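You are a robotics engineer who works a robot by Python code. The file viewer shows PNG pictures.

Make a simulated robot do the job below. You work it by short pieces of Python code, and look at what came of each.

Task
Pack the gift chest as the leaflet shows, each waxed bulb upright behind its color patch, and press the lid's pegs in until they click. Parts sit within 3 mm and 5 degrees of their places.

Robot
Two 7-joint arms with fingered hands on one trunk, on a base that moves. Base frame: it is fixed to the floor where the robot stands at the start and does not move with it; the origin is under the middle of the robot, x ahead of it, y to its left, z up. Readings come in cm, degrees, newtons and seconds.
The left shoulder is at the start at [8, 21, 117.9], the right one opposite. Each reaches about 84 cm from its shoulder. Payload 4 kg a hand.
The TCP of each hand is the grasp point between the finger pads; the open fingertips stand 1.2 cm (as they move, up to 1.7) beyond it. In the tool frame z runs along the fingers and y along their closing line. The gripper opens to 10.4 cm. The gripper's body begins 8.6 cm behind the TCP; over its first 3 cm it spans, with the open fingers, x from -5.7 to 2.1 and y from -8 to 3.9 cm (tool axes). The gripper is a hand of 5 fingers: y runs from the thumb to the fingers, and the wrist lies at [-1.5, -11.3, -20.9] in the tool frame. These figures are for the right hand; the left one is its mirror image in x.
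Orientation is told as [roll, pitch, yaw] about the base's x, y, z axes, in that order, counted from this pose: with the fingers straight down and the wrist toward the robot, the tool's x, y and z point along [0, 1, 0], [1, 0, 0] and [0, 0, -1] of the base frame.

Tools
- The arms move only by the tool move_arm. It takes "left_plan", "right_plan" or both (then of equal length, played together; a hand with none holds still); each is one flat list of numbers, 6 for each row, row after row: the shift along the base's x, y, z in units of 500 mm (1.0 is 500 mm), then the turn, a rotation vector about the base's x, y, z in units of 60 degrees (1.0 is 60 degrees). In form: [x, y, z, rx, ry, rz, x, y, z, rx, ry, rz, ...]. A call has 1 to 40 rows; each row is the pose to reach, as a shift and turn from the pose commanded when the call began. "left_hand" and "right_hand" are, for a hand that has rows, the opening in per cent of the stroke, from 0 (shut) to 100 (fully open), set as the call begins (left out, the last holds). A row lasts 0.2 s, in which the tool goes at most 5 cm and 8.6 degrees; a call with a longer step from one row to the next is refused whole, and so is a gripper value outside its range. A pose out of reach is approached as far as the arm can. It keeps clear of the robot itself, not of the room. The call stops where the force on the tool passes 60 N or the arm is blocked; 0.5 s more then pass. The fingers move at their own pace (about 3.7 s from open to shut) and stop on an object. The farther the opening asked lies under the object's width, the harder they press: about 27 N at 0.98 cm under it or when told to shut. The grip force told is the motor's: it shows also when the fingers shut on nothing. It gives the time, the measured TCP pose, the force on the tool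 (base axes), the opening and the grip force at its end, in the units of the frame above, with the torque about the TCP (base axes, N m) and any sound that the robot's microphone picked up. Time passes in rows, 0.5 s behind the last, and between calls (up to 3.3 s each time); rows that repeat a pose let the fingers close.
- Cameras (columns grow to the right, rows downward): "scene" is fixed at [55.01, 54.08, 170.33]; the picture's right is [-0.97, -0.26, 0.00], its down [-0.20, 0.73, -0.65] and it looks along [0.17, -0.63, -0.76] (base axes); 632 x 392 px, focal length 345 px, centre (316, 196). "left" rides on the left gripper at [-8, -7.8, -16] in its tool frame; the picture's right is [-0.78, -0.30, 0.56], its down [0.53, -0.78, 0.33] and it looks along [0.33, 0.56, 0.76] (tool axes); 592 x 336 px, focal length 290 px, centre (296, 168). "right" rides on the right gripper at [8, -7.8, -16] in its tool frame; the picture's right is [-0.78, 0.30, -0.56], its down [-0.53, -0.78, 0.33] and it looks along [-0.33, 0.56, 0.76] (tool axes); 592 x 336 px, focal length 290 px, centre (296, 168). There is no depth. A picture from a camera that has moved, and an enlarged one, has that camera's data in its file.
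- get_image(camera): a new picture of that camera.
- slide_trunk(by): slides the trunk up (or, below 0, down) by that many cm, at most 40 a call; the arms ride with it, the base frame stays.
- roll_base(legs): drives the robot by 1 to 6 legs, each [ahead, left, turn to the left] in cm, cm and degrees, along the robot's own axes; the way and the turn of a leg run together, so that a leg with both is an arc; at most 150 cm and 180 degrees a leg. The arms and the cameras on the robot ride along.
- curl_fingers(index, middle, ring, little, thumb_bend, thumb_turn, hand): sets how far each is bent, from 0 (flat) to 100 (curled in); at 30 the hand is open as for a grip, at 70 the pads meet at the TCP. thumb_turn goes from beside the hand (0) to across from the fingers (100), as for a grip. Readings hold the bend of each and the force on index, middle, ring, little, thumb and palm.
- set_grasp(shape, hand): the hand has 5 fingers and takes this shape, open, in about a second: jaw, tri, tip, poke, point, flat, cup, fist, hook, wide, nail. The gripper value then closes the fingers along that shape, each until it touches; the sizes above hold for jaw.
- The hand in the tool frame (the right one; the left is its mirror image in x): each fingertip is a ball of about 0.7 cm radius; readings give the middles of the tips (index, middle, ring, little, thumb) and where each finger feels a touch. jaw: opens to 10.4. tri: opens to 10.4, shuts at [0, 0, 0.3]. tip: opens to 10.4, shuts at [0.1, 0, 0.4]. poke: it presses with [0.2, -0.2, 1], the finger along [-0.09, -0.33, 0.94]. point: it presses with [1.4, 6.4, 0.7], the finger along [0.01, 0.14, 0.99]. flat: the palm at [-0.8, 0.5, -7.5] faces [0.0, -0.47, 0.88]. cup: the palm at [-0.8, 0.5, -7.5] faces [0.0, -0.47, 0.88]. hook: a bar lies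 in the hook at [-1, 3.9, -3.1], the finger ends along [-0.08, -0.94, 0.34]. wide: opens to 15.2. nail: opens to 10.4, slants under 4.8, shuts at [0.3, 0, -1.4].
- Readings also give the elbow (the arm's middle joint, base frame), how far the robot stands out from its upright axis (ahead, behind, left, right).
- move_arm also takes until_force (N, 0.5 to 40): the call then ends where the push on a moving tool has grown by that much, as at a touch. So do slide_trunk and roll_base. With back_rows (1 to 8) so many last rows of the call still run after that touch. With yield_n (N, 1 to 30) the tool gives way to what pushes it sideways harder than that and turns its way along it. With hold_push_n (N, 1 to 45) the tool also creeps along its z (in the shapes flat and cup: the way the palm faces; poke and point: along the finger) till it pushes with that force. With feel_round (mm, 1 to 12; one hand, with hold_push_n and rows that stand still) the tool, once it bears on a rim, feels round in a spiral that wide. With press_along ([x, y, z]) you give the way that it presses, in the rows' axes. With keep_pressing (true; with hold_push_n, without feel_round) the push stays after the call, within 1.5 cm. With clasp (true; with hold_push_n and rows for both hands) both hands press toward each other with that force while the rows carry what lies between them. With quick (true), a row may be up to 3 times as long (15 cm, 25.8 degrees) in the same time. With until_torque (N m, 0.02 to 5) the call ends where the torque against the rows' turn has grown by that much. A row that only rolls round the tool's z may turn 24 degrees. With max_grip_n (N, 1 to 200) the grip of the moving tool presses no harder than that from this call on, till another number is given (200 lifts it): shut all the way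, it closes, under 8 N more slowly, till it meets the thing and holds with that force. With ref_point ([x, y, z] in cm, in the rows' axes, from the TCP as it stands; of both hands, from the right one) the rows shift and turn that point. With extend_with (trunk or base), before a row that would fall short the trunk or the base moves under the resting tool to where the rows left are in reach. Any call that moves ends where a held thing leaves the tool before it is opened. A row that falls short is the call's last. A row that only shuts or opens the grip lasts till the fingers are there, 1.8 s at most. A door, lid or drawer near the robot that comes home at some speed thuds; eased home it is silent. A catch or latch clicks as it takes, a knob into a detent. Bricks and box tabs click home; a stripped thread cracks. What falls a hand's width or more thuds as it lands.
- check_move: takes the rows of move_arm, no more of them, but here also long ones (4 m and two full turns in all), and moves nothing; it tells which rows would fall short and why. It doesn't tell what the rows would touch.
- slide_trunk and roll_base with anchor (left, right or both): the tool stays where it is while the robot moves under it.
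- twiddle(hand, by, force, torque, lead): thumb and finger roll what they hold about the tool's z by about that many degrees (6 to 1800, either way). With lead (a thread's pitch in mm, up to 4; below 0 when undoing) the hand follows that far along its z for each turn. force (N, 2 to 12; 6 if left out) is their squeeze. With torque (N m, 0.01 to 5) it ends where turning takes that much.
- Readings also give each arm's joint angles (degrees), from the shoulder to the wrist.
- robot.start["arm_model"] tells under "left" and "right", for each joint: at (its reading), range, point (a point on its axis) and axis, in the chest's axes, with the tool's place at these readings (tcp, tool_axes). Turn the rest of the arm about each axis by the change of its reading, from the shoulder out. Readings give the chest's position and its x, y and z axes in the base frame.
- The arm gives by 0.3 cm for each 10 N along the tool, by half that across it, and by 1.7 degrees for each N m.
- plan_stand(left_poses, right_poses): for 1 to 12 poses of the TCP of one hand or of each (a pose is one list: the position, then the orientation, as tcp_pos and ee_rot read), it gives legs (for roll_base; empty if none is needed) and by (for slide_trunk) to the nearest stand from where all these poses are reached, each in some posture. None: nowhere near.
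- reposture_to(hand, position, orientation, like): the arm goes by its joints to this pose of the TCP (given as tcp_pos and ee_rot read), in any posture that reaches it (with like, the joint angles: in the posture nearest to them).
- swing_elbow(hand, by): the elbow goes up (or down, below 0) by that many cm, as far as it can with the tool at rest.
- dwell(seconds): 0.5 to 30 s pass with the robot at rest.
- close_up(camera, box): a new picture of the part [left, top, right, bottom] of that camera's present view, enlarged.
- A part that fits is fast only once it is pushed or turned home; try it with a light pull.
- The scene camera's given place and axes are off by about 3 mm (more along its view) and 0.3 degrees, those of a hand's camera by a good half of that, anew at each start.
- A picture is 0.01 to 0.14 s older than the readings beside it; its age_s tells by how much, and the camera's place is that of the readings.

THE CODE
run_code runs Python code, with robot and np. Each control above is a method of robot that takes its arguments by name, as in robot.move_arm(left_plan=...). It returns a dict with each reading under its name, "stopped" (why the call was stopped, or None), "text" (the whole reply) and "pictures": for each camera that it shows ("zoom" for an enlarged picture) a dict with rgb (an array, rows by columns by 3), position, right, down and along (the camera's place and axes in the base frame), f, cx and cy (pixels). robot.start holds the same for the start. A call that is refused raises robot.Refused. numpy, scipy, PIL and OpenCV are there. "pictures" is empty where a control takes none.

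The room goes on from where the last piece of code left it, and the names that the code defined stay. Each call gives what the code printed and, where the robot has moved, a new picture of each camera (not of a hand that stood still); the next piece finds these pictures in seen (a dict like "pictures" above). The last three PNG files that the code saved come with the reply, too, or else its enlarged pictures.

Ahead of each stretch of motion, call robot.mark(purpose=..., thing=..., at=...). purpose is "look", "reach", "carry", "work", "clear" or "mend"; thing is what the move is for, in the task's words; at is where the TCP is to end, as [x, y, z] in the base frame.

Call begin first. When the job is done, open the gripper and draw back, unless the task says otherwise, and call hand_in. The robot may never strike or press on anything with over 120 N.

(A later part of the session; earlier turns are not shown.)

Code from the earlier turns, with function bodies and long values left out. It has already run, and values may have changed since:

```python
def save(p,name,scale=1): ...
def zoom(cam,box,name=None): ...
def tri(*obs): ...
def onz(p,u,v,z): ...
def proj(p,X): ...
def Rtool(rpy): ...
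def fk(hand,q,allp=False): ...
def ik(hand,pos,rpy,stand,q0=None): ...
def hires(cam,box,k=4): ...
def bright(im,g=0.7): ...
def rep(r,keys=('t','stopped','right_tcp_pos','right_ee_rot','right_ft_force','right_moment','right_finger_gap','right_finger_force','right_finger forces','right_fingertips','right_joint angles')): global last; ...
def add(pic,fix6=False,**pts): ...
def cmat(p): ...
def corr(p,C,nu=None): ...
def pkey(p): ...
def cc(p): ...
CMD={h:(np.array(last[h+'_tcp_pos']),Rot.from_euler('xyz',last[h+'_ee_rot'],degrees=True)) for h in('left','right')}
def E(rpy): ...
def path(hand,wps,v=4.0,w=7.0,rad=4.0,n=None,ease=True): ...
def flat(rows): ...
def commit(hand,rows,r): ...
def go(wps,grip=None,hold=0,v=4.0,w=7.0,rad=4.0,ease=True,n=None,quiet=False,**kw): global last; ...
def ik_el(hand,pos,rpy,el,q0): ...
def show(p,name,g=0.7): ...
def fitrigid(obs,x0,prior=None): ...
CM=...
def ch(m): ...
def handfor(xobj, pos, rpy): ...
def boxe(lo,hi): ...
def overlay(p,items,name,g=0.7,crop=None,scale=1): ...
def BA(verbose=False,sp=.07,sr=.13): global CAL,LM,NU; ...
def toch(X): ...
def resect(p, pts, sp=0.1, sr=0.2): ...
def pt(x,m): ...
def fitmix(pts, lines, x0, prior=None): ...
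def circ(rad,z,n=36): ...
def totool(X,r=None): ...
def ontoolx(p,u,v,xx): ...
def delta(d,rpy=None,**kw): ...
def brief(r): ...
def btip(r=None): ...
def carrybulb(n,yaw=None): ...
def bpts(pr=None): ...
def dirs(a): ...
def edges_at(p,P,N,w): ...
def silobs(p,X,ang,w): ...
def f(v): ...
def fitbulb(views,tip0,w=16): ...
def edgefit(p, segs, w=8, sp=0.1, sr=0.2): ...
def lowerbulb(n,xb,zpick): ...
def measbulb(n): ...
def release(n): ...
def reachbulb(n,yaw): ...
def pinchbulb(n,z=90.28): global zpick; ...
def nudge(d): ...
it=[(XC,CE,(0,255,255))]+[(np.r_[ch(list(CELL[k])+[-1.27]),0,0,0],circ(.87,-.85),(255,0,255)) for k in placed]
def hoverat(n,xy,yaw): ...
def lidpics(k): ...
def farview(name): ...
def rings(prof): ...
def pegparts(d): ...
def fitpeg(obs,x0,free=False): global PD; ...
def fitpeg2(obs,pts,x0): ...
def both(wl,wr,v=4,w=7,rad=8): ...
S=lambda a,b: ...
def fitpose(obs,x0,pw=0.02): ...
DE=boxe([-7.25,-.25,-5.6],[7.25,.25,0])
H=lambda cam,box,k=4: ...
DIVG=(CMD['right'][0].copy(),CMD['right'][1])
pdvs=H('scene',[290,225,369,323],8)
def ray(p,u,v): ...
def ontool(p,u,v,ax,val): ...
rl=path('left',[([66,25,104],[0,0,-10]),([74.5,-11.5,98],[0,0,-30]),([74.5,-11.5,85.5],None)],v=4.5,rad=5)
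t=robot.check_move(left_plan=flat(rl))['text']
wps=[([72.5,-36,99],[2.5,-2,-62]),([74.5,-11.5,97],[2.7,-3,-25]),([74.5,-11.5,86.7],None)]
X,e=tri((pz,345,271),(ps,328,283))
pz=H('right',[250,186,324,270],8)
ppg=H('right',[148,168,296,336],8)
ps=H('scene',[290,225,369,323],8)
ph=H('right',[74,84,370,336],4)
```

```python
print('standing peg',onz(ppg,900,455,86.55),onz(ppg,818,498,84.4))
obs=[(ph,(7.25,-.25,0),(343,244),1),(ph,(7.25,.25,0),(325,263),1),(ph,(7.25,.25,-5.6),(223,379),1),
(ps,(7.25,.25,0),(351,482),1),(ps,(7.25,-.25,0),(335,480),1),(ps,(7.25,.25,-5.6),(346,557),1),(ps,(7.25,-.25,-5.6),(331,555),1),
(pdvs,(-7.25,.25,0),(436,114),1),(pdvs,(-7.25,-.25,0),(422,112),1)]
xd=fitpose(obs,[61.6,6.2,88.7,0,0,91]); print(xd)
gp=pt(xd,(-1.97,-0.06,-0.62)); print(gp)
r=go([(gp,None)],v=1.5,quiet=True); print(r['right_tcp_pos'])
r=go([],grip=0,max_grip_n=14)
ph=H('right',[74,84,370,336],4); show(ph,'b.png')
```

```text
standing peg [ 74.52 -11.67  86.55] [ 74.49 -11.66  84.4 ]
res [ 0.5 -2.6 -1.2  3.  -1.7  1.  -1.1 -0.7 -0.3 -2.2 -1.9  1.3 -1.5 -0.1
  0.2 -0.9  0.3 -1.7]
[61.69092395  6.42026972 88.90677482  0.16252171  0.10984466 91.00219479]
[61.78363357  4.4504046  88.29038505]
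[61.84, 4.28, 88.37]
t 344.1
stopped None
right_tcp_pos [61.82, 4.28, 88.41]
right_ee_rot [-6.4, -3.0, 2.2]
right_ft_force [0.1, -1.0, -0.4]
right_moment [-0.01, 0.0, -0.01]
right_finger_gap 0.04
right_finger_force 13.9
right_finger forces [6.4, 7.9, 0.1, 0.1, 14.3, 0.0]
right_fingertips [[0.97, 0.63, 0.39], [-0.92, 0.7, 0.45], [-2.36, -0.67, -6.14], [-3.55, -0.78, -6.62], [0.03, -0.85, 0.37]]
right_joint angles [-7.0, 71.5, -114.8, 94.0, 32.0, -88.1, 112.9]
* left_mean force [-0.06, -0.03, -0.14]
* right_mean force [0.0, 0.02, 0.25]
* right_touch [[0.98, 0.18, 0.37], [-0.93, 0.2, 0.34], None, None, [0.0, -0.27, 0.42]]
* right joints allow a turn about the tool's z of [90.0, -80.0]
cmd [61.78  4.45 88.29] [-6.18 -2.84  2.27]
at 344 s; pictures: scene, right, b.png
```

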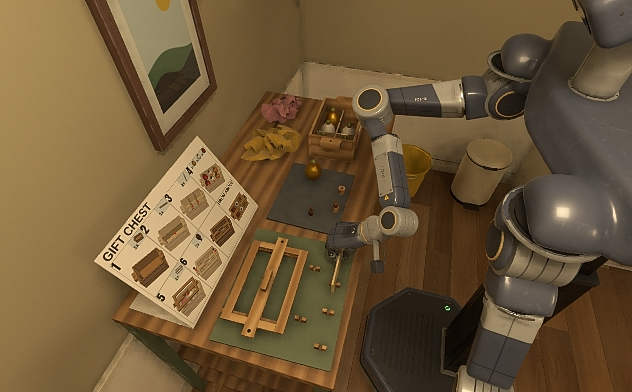

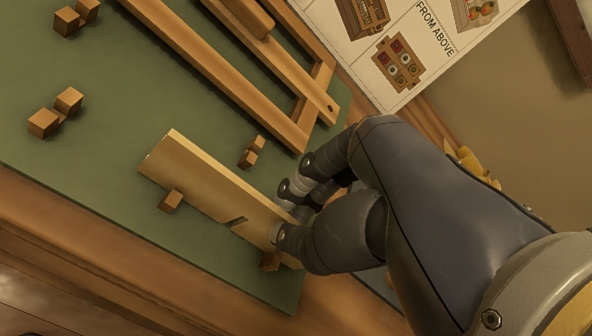

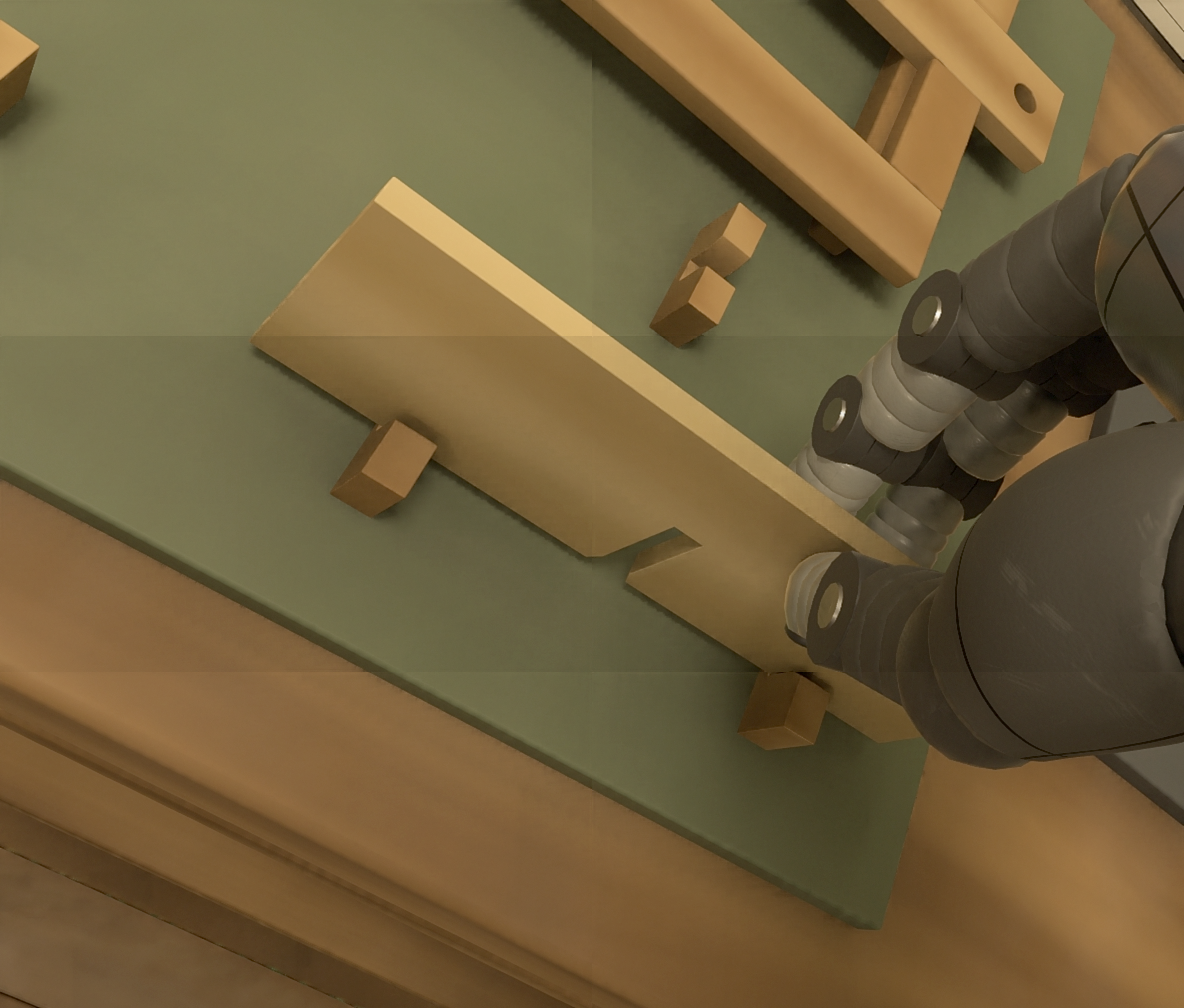

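```python
hp,hr=handfor(xd,ch([0,-3.78,-4.11]),[0,0,0.78]); print(hp,hr.as_euler('xyz',degrees=True))
robot.mark(purpose="mend", thing="short divider", at=[float(x) for x in hp])
c=CMD['right'][0].copy()
wps=[(c+[0,0,4],None),(c+[0,0,13],None),([66,-22,102],[-7,-1,-42]),(hp+[0,0,14],hr),(hp+[0,0,10.8],hr)]
r=go(wps,v=3.6,rad=2.5)
ps=H('scene',[302,68,381,165],8); ph=H('right',[74,0,370,336],4)
overlay(ps,it,'a.png'); overlay(ph,it,'b.png',g=0.6)
```

```text
[ 72.69396622 -54.59797343  87.68200199] [ -6.07135729  -3.00390917 -87.96133907]
t 349.6
stopped None
right_tcp_pos [72.63, -54.62, 98.52]
right_ee_rot [-6.4, -3.3, -88.1]
right_ft_force [0.0, 0.1, 0.0]
right_moment [0.02, 0.03, 0.01]
right_finger_gap 0.04
right_finger_force 13.8
right_finger forces [6.8, 7.1, 0.0, 0.0, 13.9, 0.1]
right_fingertips [[0.97, 0.63, 0.39], [-0.92, 0.59, 0.41], [-2.53, -0.55, -6.58], [-3.7, -0.64, -6.96], [0.03, -0.85, 0.37]]
right_joint angles [58.9, 88.8, -108.7, 71.1, 56.6, -86.9, 104.9]
* right_touch [[0.96, 0.17, 0.38], [-0.95, 0.19, 0.45], None, None, [-0.02, -0.28, 0.29]]
* right joints allow a turn about the tool's z of [70.0, -160.0]
cmd [ 72.69 -54.6   98.48] [ -6.07  -3.   -87.96]
at 350 s; pictures: scene, right, a.png, b.png
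```

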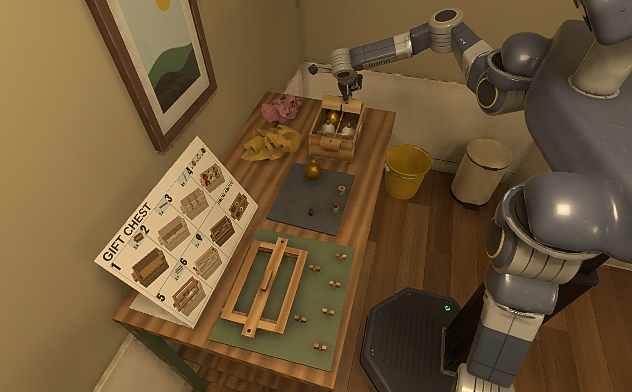

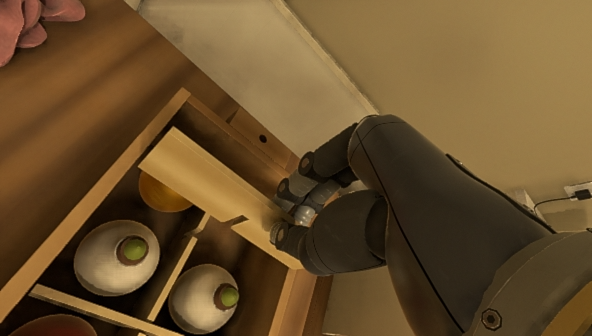

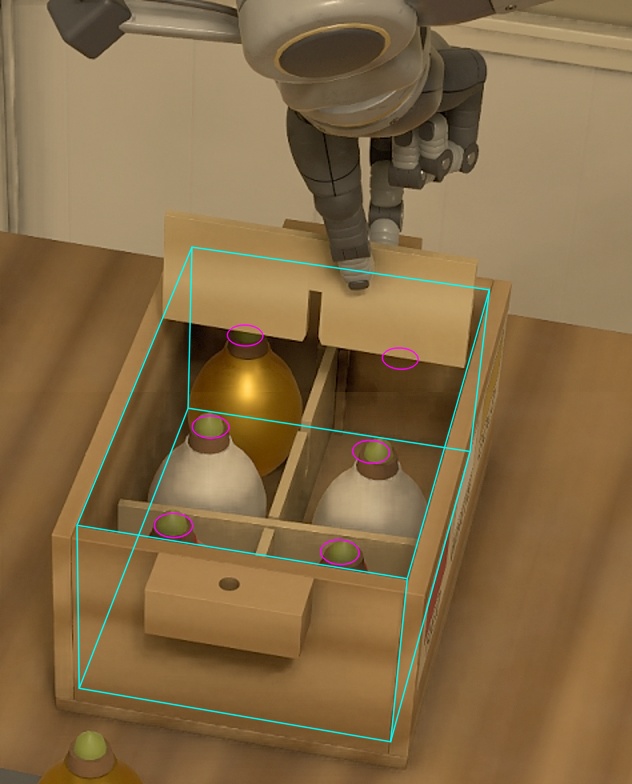

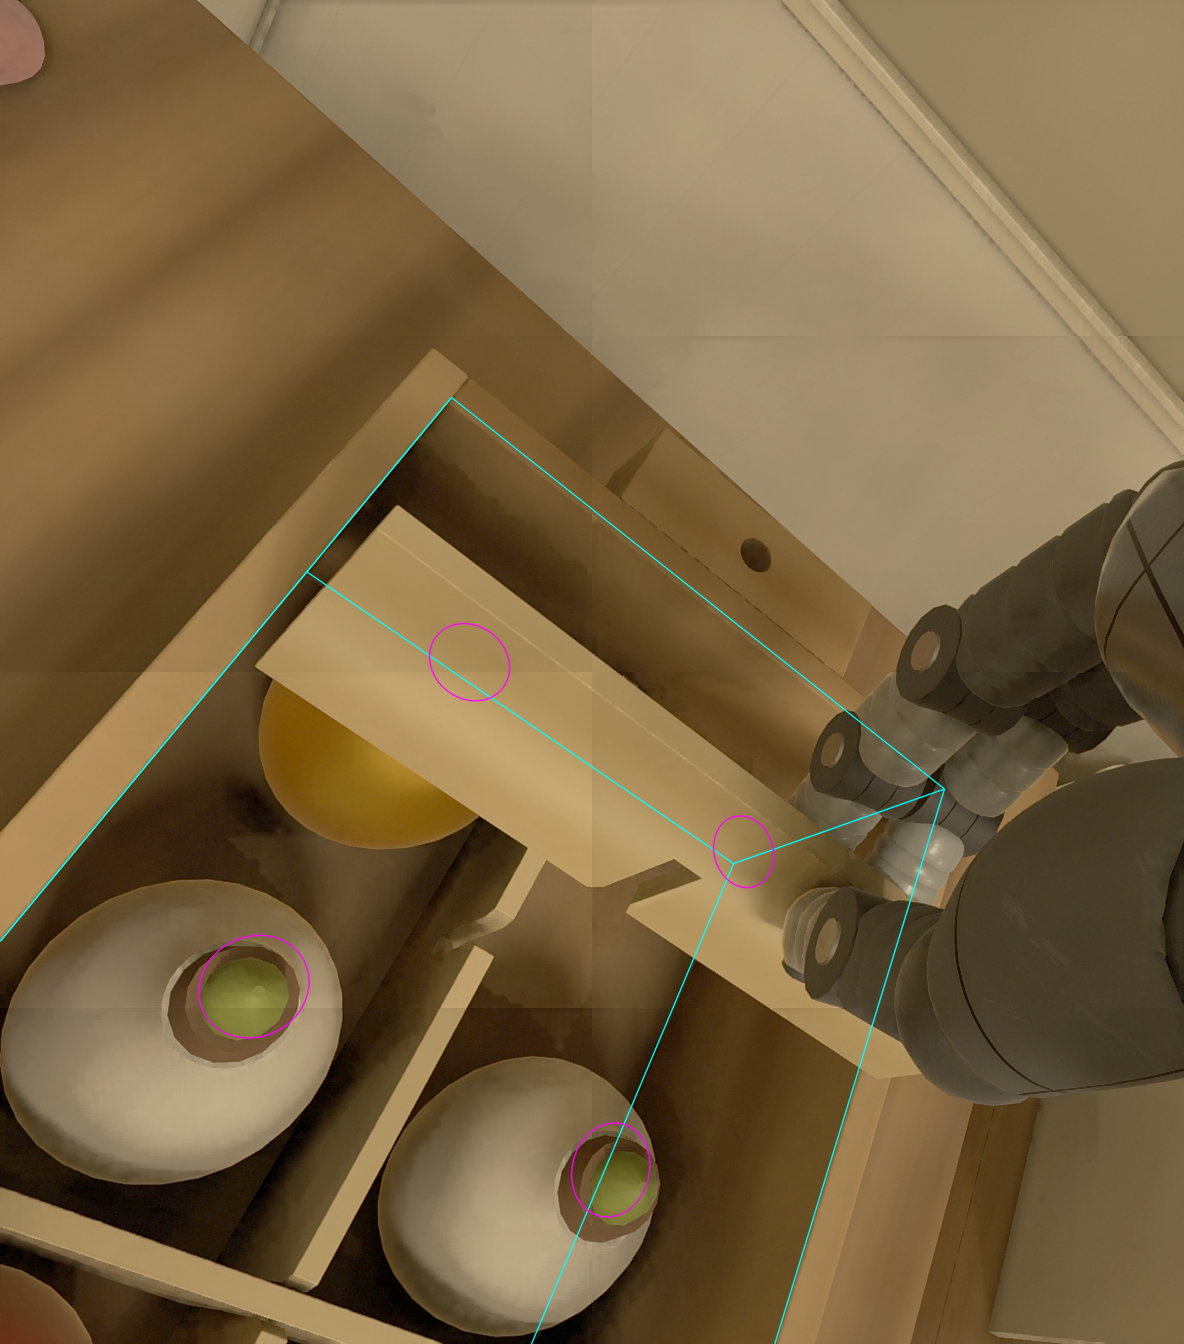

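```python
sg=[S([7.45,-10.5,0],[7.45,0,0]),S([8.35,-11.5,0],[8.35,-1.5,0]),S([7,-11.2,0],[-3,-11.2,0]),S([7,-12.08,0],[3.8,-12.08,0]),S([-7.45,-2.5,0],[-7.45,2,0]),S([-8.35,-2.5,0],[-8.35,1,0])]
ph2=edgefit(ph,sg)
def dobs(ph,ps,h,s):
    M=[(7.25,-.25,0),(7.25,.25,0),(7.25,.25,-5.6),(-7.25,.25,-5.6)]; N=[(7.25,.25,0),(7.25,.25,-5.6),(-7.25,.25,0),(-7.25,.25,-5.6)]
    return [(ph,m,uv,1) for m,uv in zip(M,h) if uv]+[(ps,m,uv,1) for m,uv in zip(N,s) if uv]
xd=fitpose(dobs(ph2,ps,[(398,505),(378,527),(256,665),(877,1079)],[(165,217),(163,318),(476,262),(466,367)]),[74.6,-54.5,99,0,0,1])
print(xd,toch(xd[:3]),'bottom',toch(pt(xd,(0,0,-5.6))))
print('slot',[toch(onz(ph2,*uv,88.3)) for uv in [(497,910),(516,918),(474,947),(494,959)]])
hp,hr=handfor(xd,ch([0,-3.78,-4.11]),[0,0,0.78]); print(hp,hr.as_euler('xyz',degrees=True))
overlay(ph2,it+[(xd,DE,(0,255,0))],'b.png'); overlay(ps,it+[(xd,DE,(0,255,0))],'a.png')
```

```text
pose fix [-0.01 -0.11 -0.08 -0.13 -0.   -0.  ] 82 median res 0.45
res [ 0.6 -1.4 -0.4  1.2  0.6  0.9  0.7 -0.5 -0.1 -1.3  0.5  0.9 -1.4  1.3
 -3.   0.1]
[ 74.5567598  -54.6524132   98.83606792   0.22220591   0.12459314
  -0.52391115] [-0.11 -3.92  6.42] bottom [-0.12 -3.9   0.82]
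slot [array([ 0.18, -4.21, -4.11]), array([-0.28, -4.29, -4.11]), array([ 0.23, -3.28, -4.11]), array([-0.28, -3.27, -4.11])]
[ 72.80021002 -54.50050284  87.94374286] [ -5.95664219  -3.23145747 -86.66342535]
at 350 s; pictures: b.png, a.png
```

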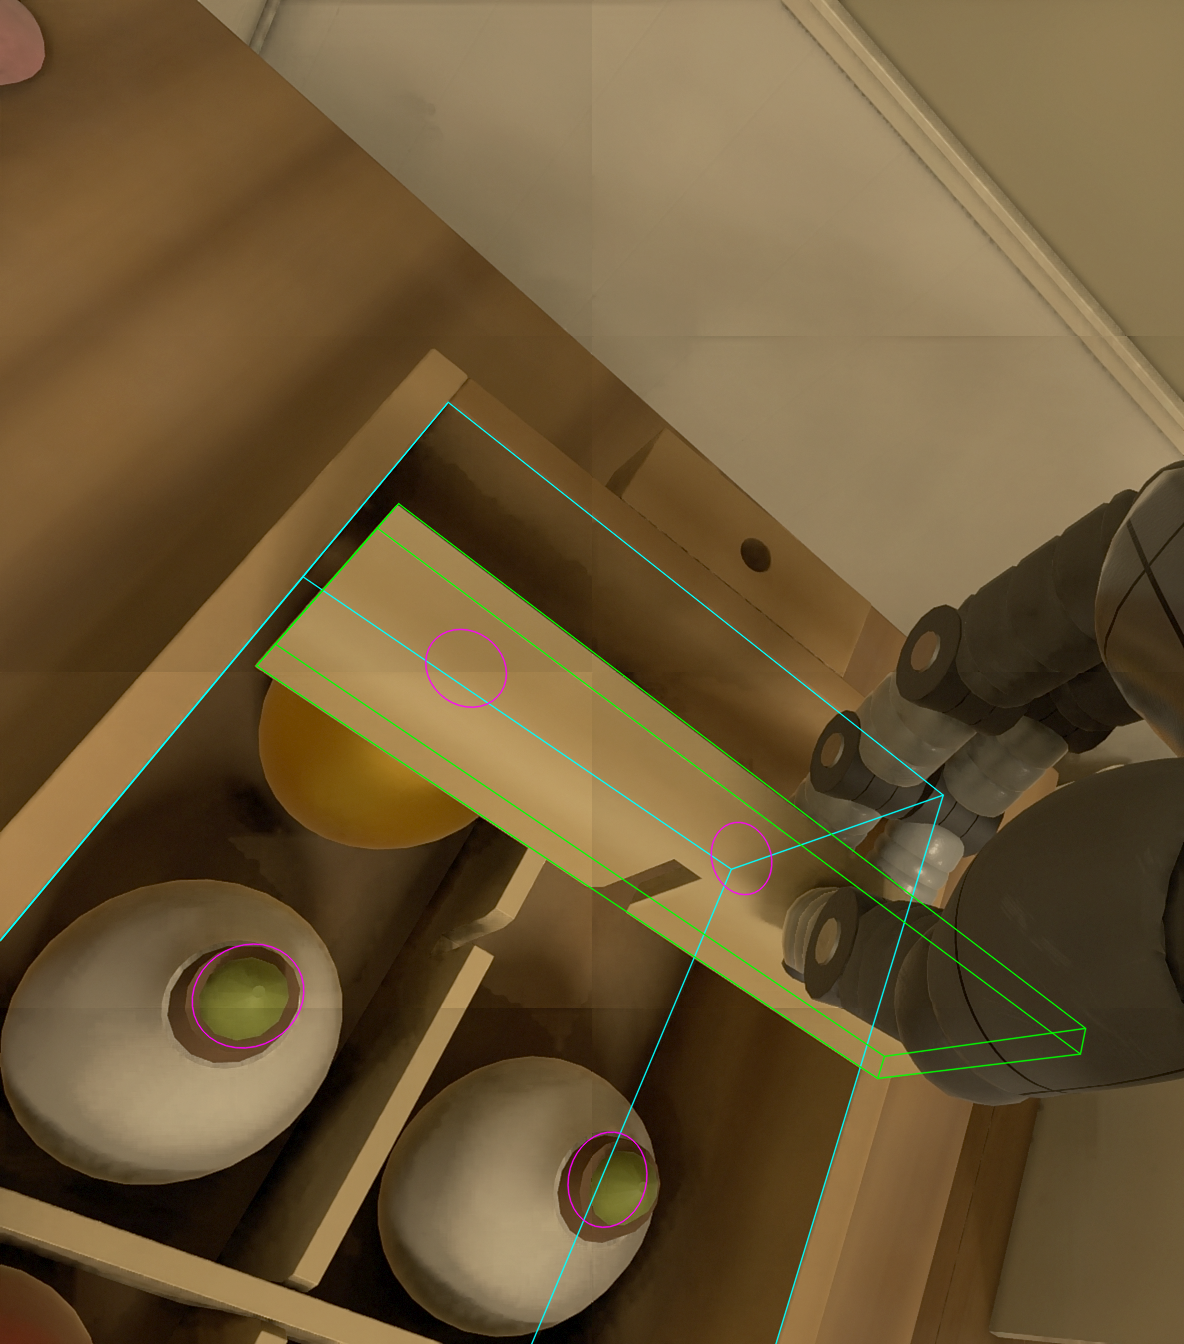

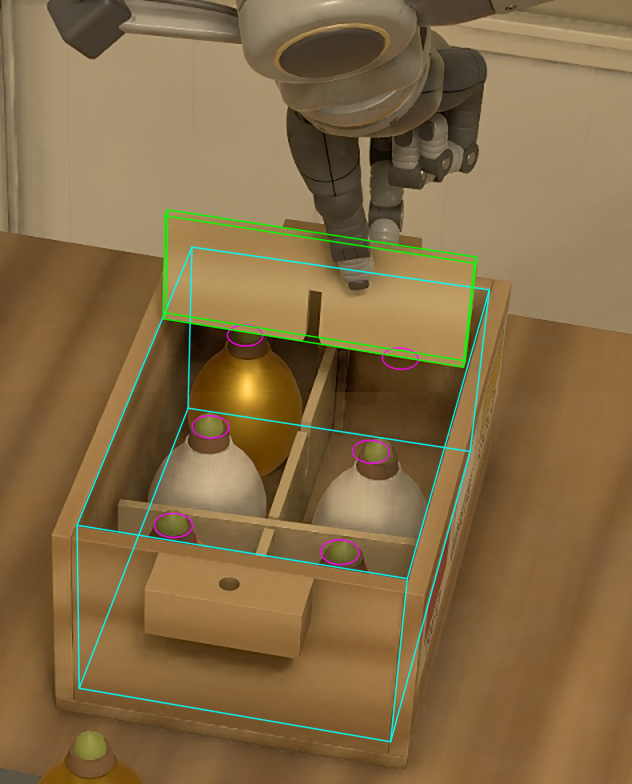

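```python
r=go([(hp+[0,0,10.1],hr),(hp+[0,0,-0.12],hr)],v=0.7,rad=0.2,until_force=3.5,hold=1)
print(toch(r['right_tcp_pos']))
ps=H('scene',[302,68,381,165],8); ph=H('right',[74,0,370,336],4)
overlay(ps,it,'a.png'); overlay(ph,it,'b.png',g=0.55)
```

```text
t 354.7
stopped None
right_tcp_pos [72.75, -54.62, 87.95]
right_ee_rot [-5.9, -3.1, -86.9]
right_ft_force [0.0, 0.2, 0.2]
right_moment [0.0, 0.03, 0.0]
right_finger_gap 0.04
right_finger_force 14.1
right_finger forces [7.2, 7.3, 0.1, 0.1, 14.3, 0.0]
right_fingertips [[0.84, 0.67, 0.42], [-0.95, 0.56, 0.43], [-2.5, -0.42, -6.47], [-3.66, -0.54, -7.12], [-0.12, -0.85, 0.29]]
right_joint angles [55.3, 77.3, -114.9, 61.6, 49.6, -76.9, 108.8]
* right_touch [[0.77, 0.38, 0.39], [-0.99, 0.15, 0.44], None, None, [-0.16, -0.3, 0.31]]
* right joints allow a turn about the tool's z of [50.0, -70.0]
cmd [ 72.8  -54.5   87.82] [ -5.96  -3.23 -86.66]
[-1.91 -3.86 -4.46]
at 355 s; pictures: scene, right, a.png, b.png
```

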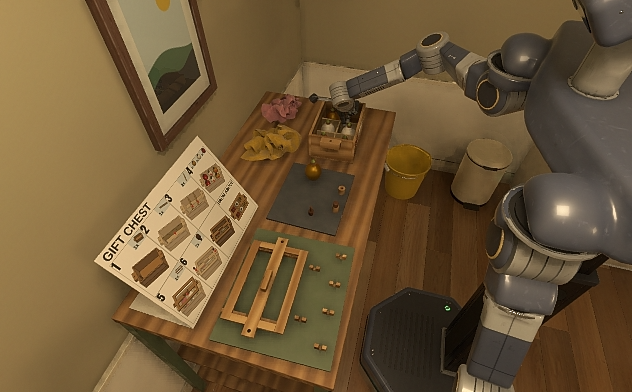

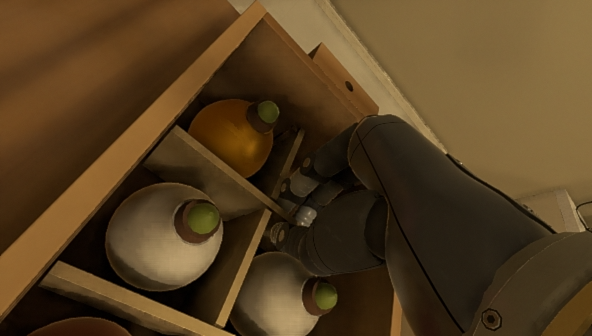

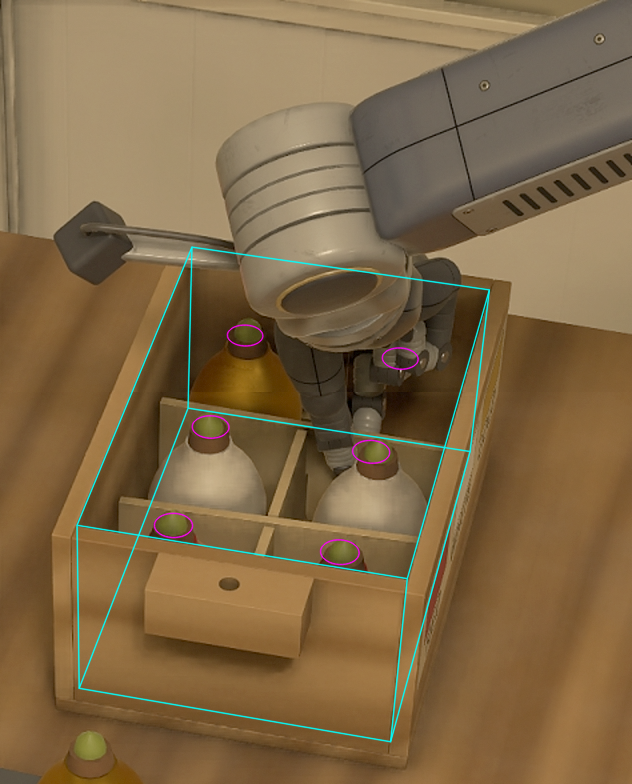

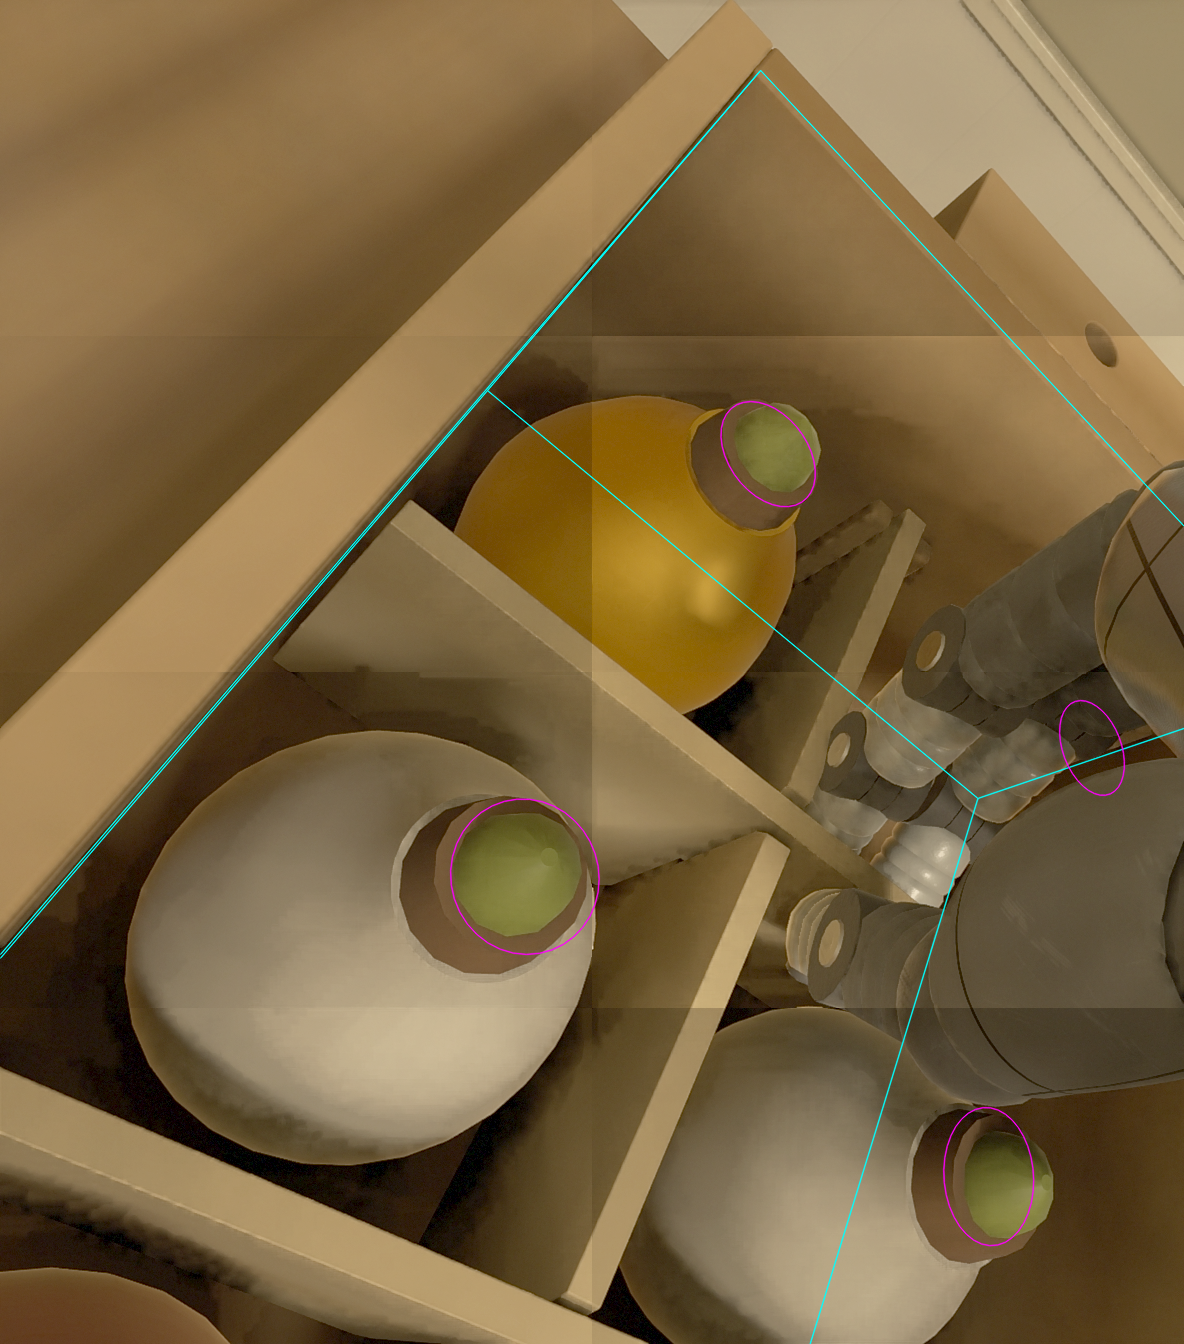

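```python
sg=[S([7.45,-10.5,0],[7.45,0,0]),S([8.35,-11.5,0],[8.35,-1.5,0]),S([7,-11.2,0],[0,-11.2,0]),S([7,-12.08,0],[3.8,-12.08,0])]
ph2=resect(ph,[(ch(CM['hole2'][:1]+(-13.45,0)),(1101,345)),(ch([7.45,-12.08,0]),(775,48)),(ch([3.48,-14.65,0]),(992,168)),(ch([3.87+0.02,0.09,-1.26]),(549,857))])
for q in (ph,ph2):
    print('long end',[toch(onz(q,*uv,88.3)) for uv in [(908,509),(927,524)]])
    print('slot',[toch(onz(q,*uv,88.3)) for uv in [(788,788),(808,800),(764,832),(790,851)]])
    print('near slot',[toch(onz(q,*uv,88.3)) for uv in [(568,1292),(602,1303)]])
    print('near div -y face',[toch(onz(q,*uv,88.3)) for uv in [(2,1068),(640,1340)]])
    print('held top',[toch(onz(q,*uv,88.3)) for uv in [(411,500),(392,521),(860,890)]])
    print('bulbs',toch(onz(q,549,857,91.15)),toch(onz(q,1044,1184,91.15)))
overlay(ph2,it,'b.png',g=0.55)
pz=H('scene',[312,108,361,142],16); show(pz,'a.png')
```

```text
resect [-0.1   0.1   0.11  0.    0.02  0.06] [[0.0, -0.1], [1.0, -1.2], [-1.2, 0.5], [0.3, 0.8]]
long end [array([  0.38, -11.07,  -4.11]), array([ -0.13, -11.14,  -4.11])]
slot [array([ 0.35, -4.31, -4.11]), array([-0.06, -4.37, -4.11]), array([ 0.42, -3.42, -4.11]), array([-0.12, -3.42, -4.11])]
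near slot [array([ 0.36,  3.19, -4.11]), array([-0.12,  3.13, -4.11])]
near div -y face [array([ 6.81,  3.57, -4.11]), array([-0.8 ,  3.3 , -4.11])]
held top [array([ 7.28, -4.32, -4.11]), array([ 7.29, -3.87, -4.11]), array([-1.56, -3.61, -4.11])]
bulbs [ 4.02  0.07 -1.26] [-4.04  0.06 -1.26]
long end [array([  0.25, -11.16,  -4.11]), array([ -0.27, -11.23,  -4.11])]
slot [array([ 0.2 , -4.34, -4.11]), array([-0.21, -4.4 , -4.11]), array([ 0.28, -3.43, -4.11]), array([-0.27, -3.44, -4.11])]
near slot [array([ 0.2 ,  3.24, -4.11]), array([-0.29,  3.19, -4.11])]
near div -y face [array([ 6.71,  3.64, -4.11]), array([-0.97,  3.35, -4.11])]
held top [array([ 7.2 , -4.32, -4.11]), array([ 7.21, -3.87, -4.11]), array([-1.73, -3.63, -4.11])]
bulbs [ 3.9   0.08 -1.26] [-4.27  0.05 -1.26]
at 355 s; pictures: b.png, a.png
```

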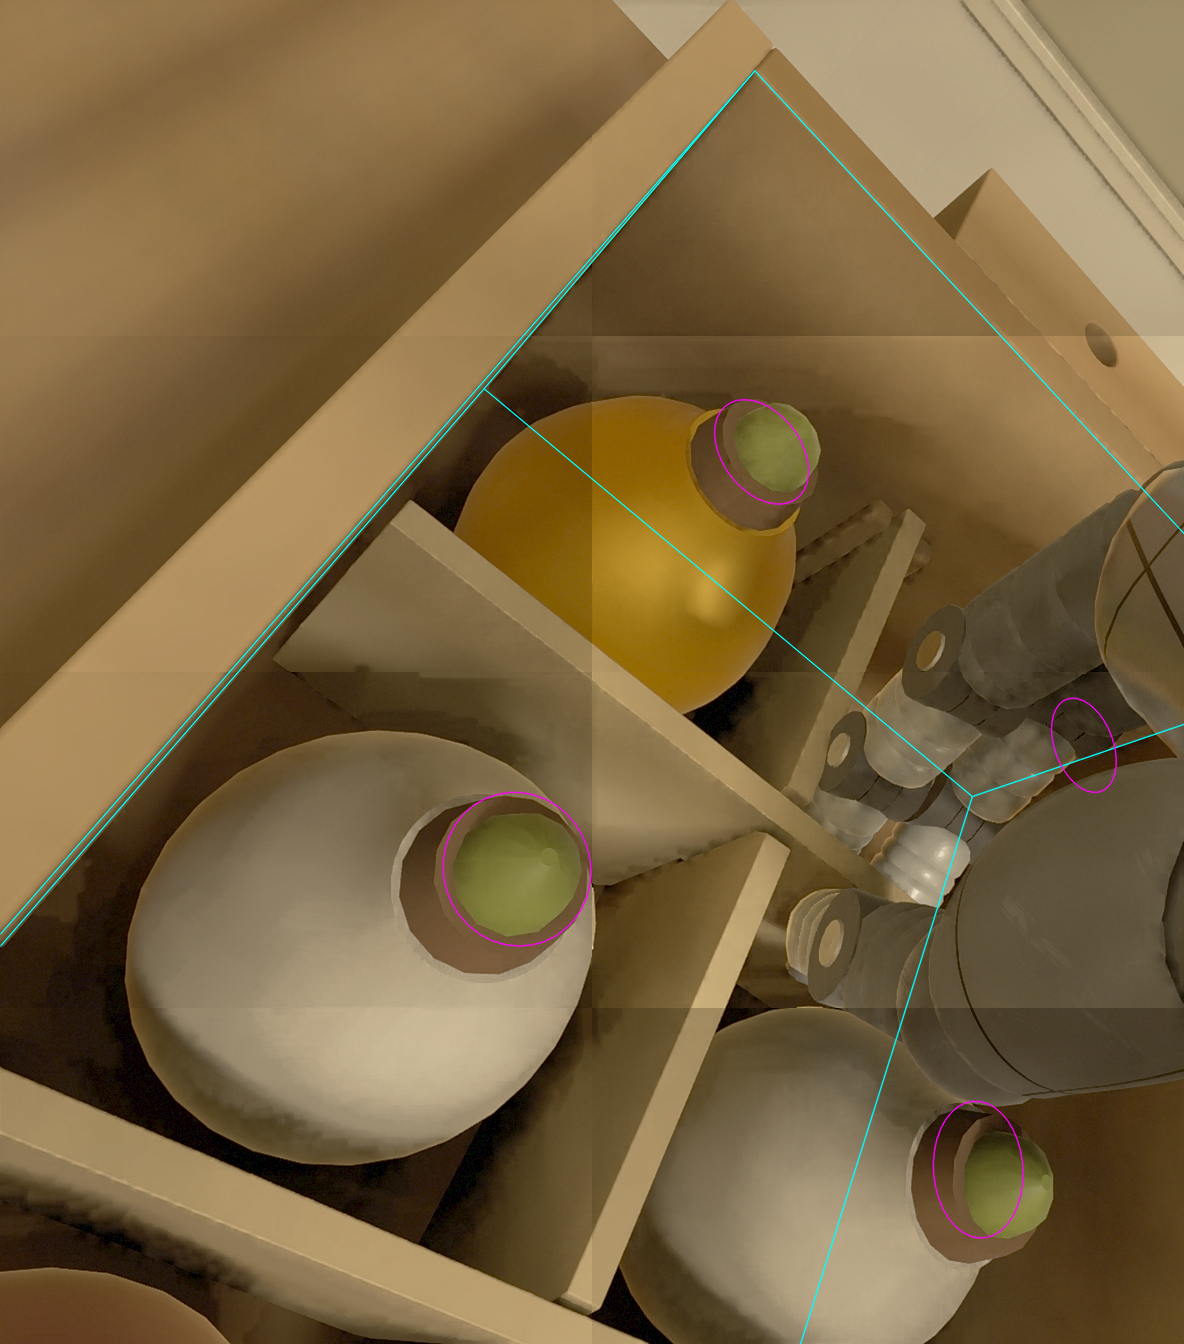

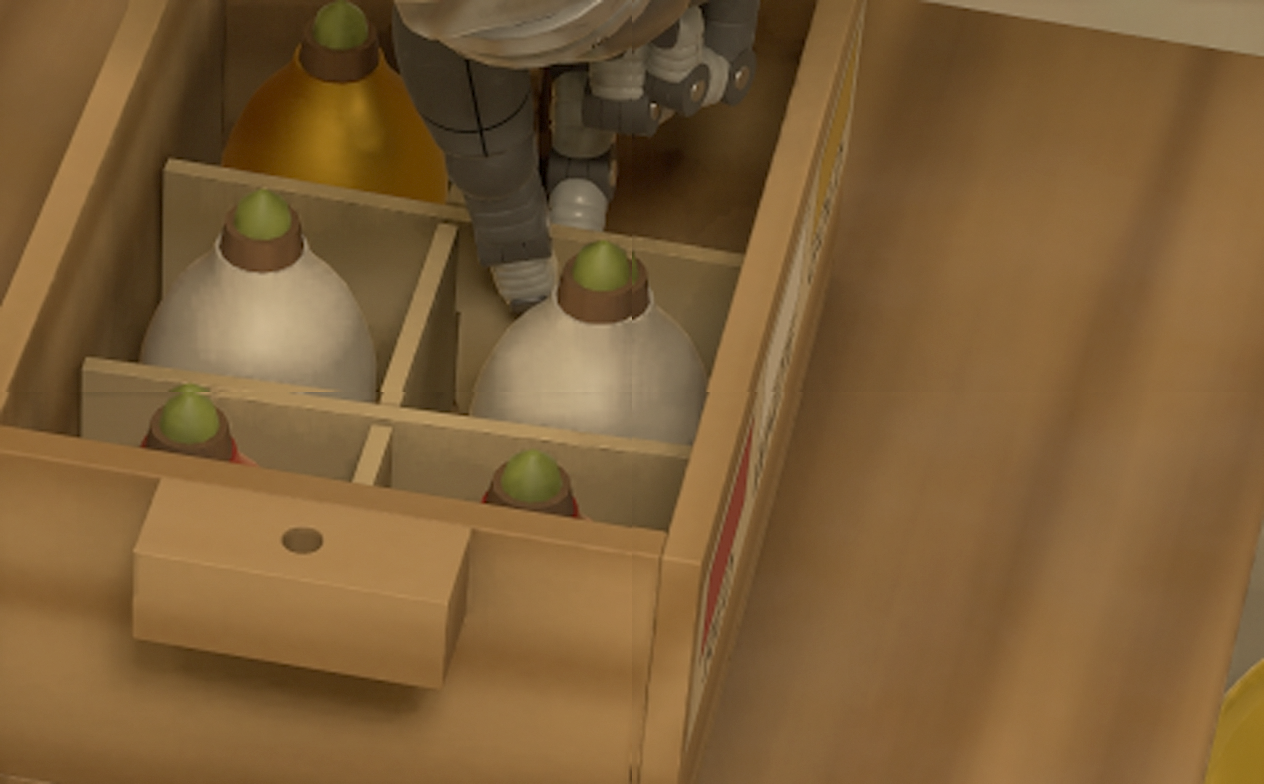

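```python
r=go([],grip=13,quiet=True)
W1=ch([-4.27,0.08,-2.1]); print(W1)
robot.mark(purpose="mend", thing="white bulb", at=[float(W1[0]),float(W1[1]),90.3])
c=CMD['right'][0].copy()
r=go([(c+[0,-0.05,6],None),([W1[0]+0.5,W1[1]-1,99],[-2,-1,-65])],v=2.5,rad=2,quiet=True)
r=robot.set_grasp(shape='tip',hand='right')
r=go([([W1[0]-0.06,W1[1]-0.06,97],[0,0,-45.5]),([W1[0]-0.06,W1[1]-0.06,94.3],None)],grip=26,v=0.55,w=3,rad=1,hold=2)
ps=H('scene',[302,68,381,165],8); ph=H('right',[0,0,444,336],4)
overlay(ps,it,'a.png'); overlay(ph,it,'b.png',g=0.6)
```

```text
[ 70.34109219 -50.7093327   90.31200199]
t 362.4
stopped None
right_tcp_pos [70.31, -50.8, 94.4]
right_ee_rot [-0.2, 0.0, -45.7]
right_ft_force [-0.8, 0.6, -1.0]
right_moment [0.02, -0.01, -0.01]
right_finger_gap 2.57
right_finger_force 0.0
right_finger forces [0.0, 0.0, 0.0, 0.0, 0.0, 0.0]
right_fingertips [[0.03, 1.99, 0.4], [-0.94, -0.41, -4.69], [-2.5, -0.7, -5.62], [-3.72, -0.8, -6.2], [0.06, -2.21, 0.26]]
right_joint angles [79.0, 88.0, -114.5, 93.2, 45.4, -53.6, 82.4]
* left_mean force [0.25, 0.28, 0.13]
* right_mean force [0.03, -0.44, 0.07]
* right joints allow a turn about the tool's z of [150.0, -30.0]
cmd [ 70.28 -50.77  94.3 ] [  0.    0.  -45.5]
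at 362 s; pictures: scene, right, a.png, b.png
```

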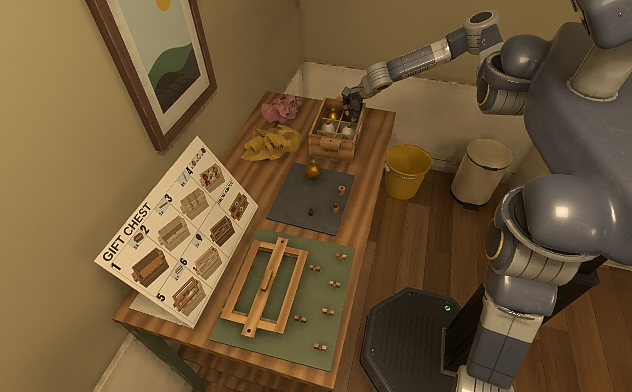

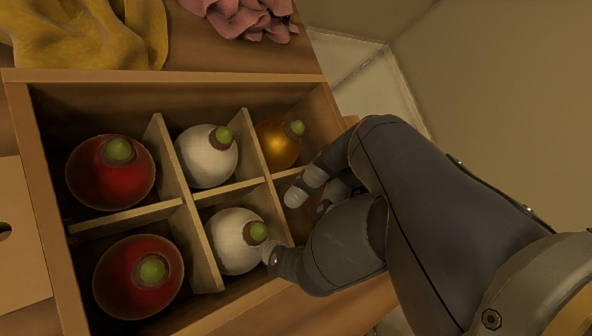

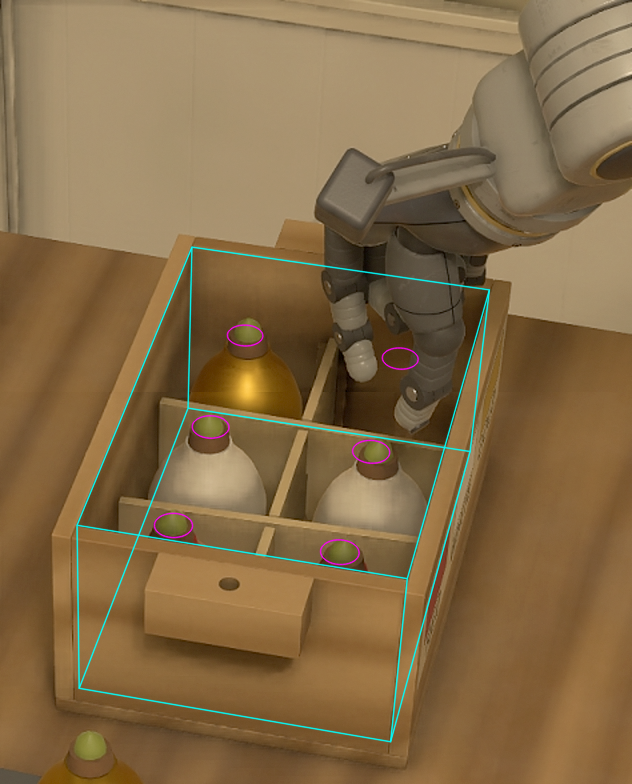

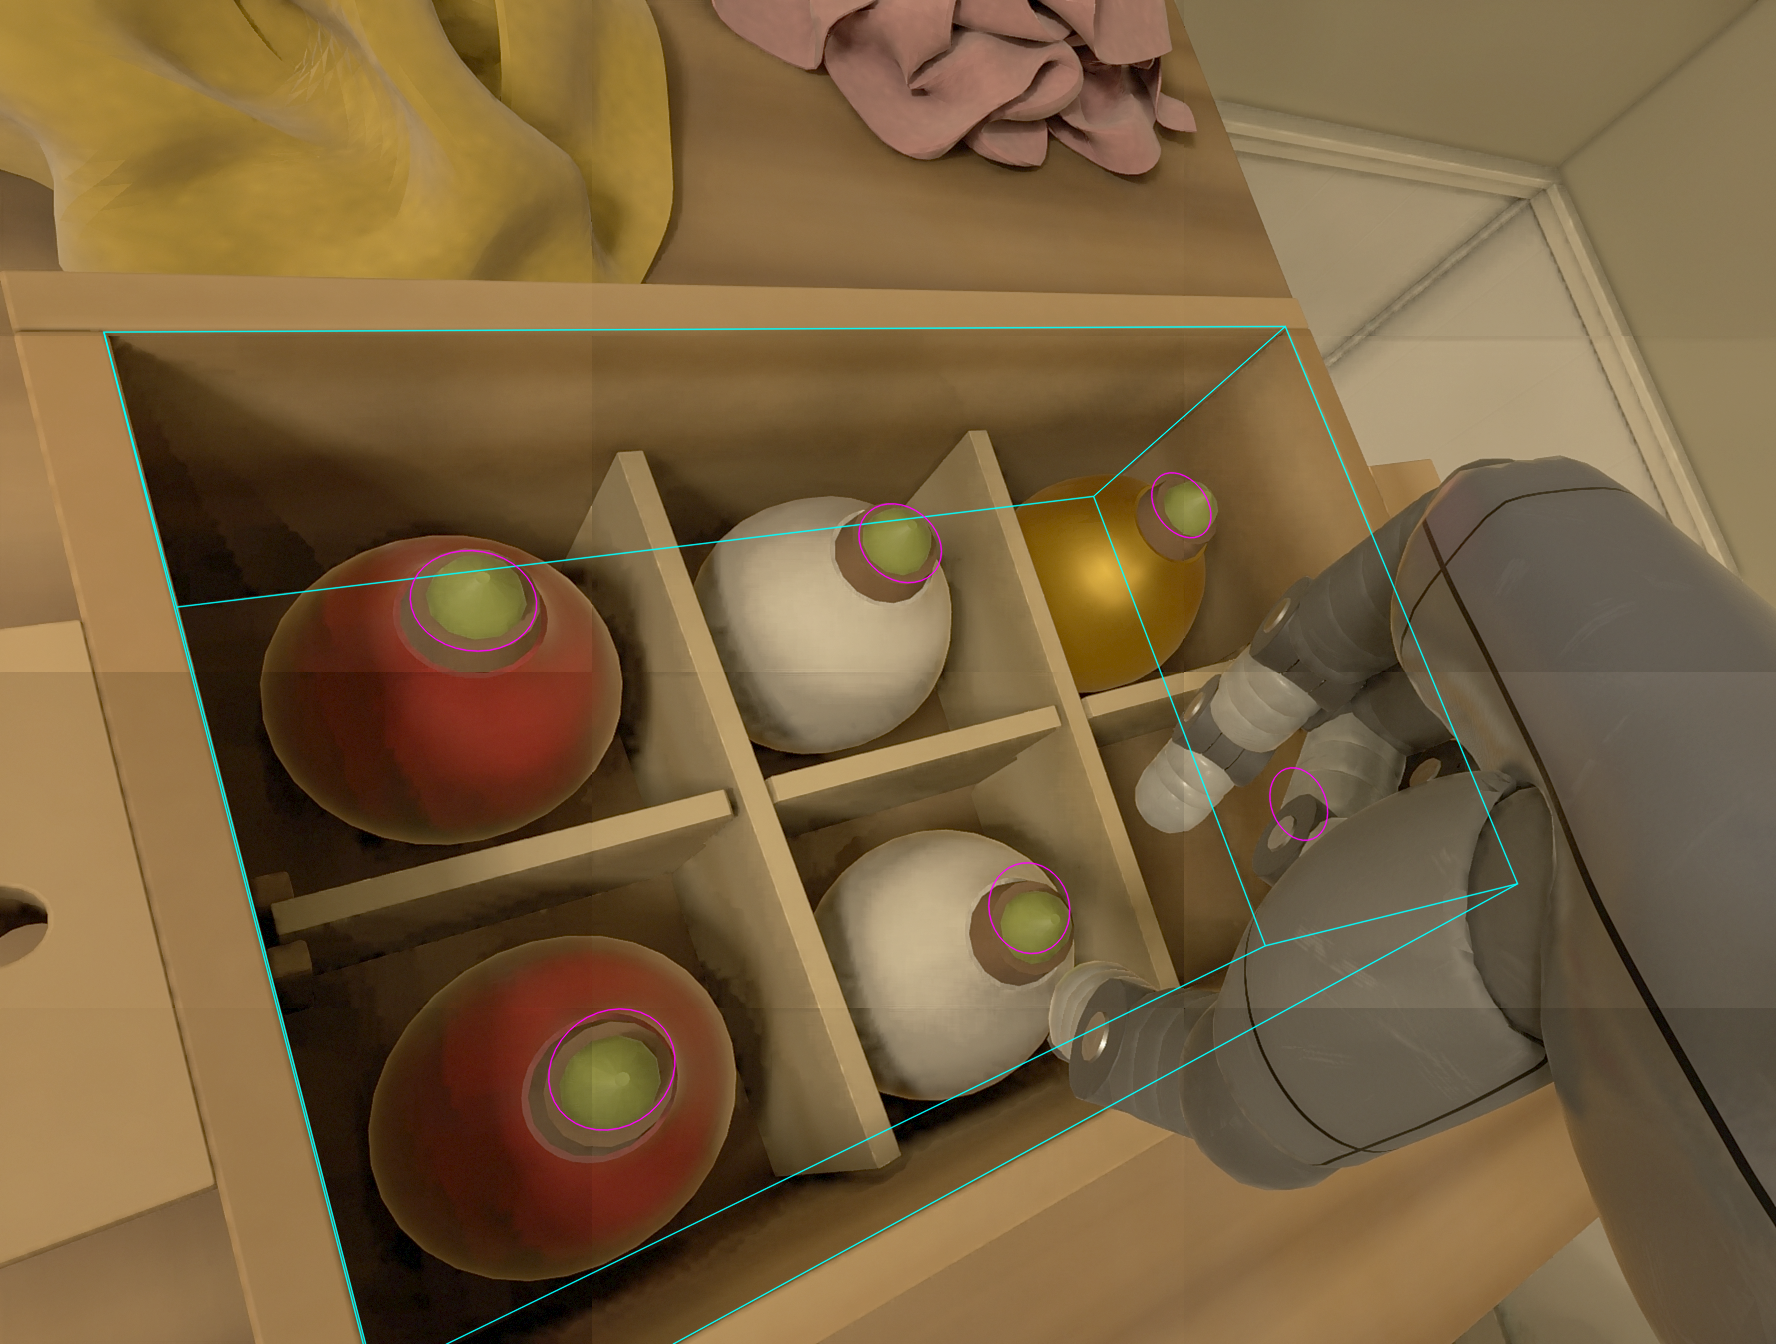

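```python
sgW=[S([7.45,-10.5,0],[7.45,10.5,0]),S([8.35,-11.5,0],[8.35,11.5,0]),S([7,-11.2,0],[3,-11.2,0]),S([7,-12.08,0],[4,-12.08,0]),S([7,11.2,0],[-5.5,11.2,0]),S([7,12.08,0],[3.8,12.08,0]),S([-7.45,1.5,0],[-7.45,7,0]),S([-8.35,1,0],[-8.35,5,0])]
ph2=edgefit(ph,sgW)
tips=dict(red2=((481,579),(172,512)),red1=((621,1079),(345,540)),white2=((910,527),(208,414)),white1=((1051,919),(379,440)),gold2=((1202,495),(246,320)))
for n,(a,b) in tips.items():
    X=onz(ph2,*a,91.15); print(n,toch(X),toch(onz(ps,*b,91.15)))
    try: fitbulb([ph2],X)
    except Exception as e: print(e)
print('near div',[toch(onz(ph2,*uv,88.3)) for uv in [(617,453),(642,451),(877,1167),(899,1157)]])
print('far div',[toch(onz(ph2,*uv,88.3)) for uv in [(969,431),(986,430),(1160,984),(1178,984)]])
print('long',[toch(onz(ph2,*uv,88.3)) for uv in [(273,905),(280,932),(724,790),(731,813),(767,778),(1055,707),(1082,700)]])
```

```text
pose fix [ 0.02  0.07 -0.04 -0.11  0.05 -0.06] 112 median res 0.51
red2 [ 3.9   7.6  -1.26] [ 3.92  7.69 -1.26]
too many values to unpack (expected 2)
red1 [-4.02  7.7  -1.26] [-4.08  7.72 -1.26]
too many values to unpack (expected 2)
white2 [ 3.87  0.19 -1.26] [ 3.98  0.17 -1.26]
too many values to unpack (expected 2)
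white1 [-4.17  0.16 -1.26] [-4.21  0.14 -1.26]
too many values to unpack (expected 2)
gold2 [ 3.77 -7.51 -1.26] [ 3.87 -7.66 -1.26]
too many values to unpack (expected 2)
near div [array([ 7.3 ,  4.15, -4.11]), array([ 7.3 ,  3.68, -4.11]), array([-7.21,  3.62, -4.11]), array([-7.23,  3.19, -4.11])]
far div [array([ 7.25, -3.83, -4.11]), array([ 7.25, -4.3 , -4.11]), array([-6.44, -3.52, -4.11]), array([-6.62, -3.98, -4.11])]
long [array([ 0.26, 10.97, -4.11]), array([-0.17, 10.97, -4.11]), array([ 0.24,  4.17, -4.11]), array([-0.21,  4.17, -4.11]), array([ 0.26,  3.34, -4.11]), array([ 0.2 , -3.42, -4.11]), array([ 0.21, -4.2 , -4.11])]
at 362 s; pictures: none, as the robot has not moved
```

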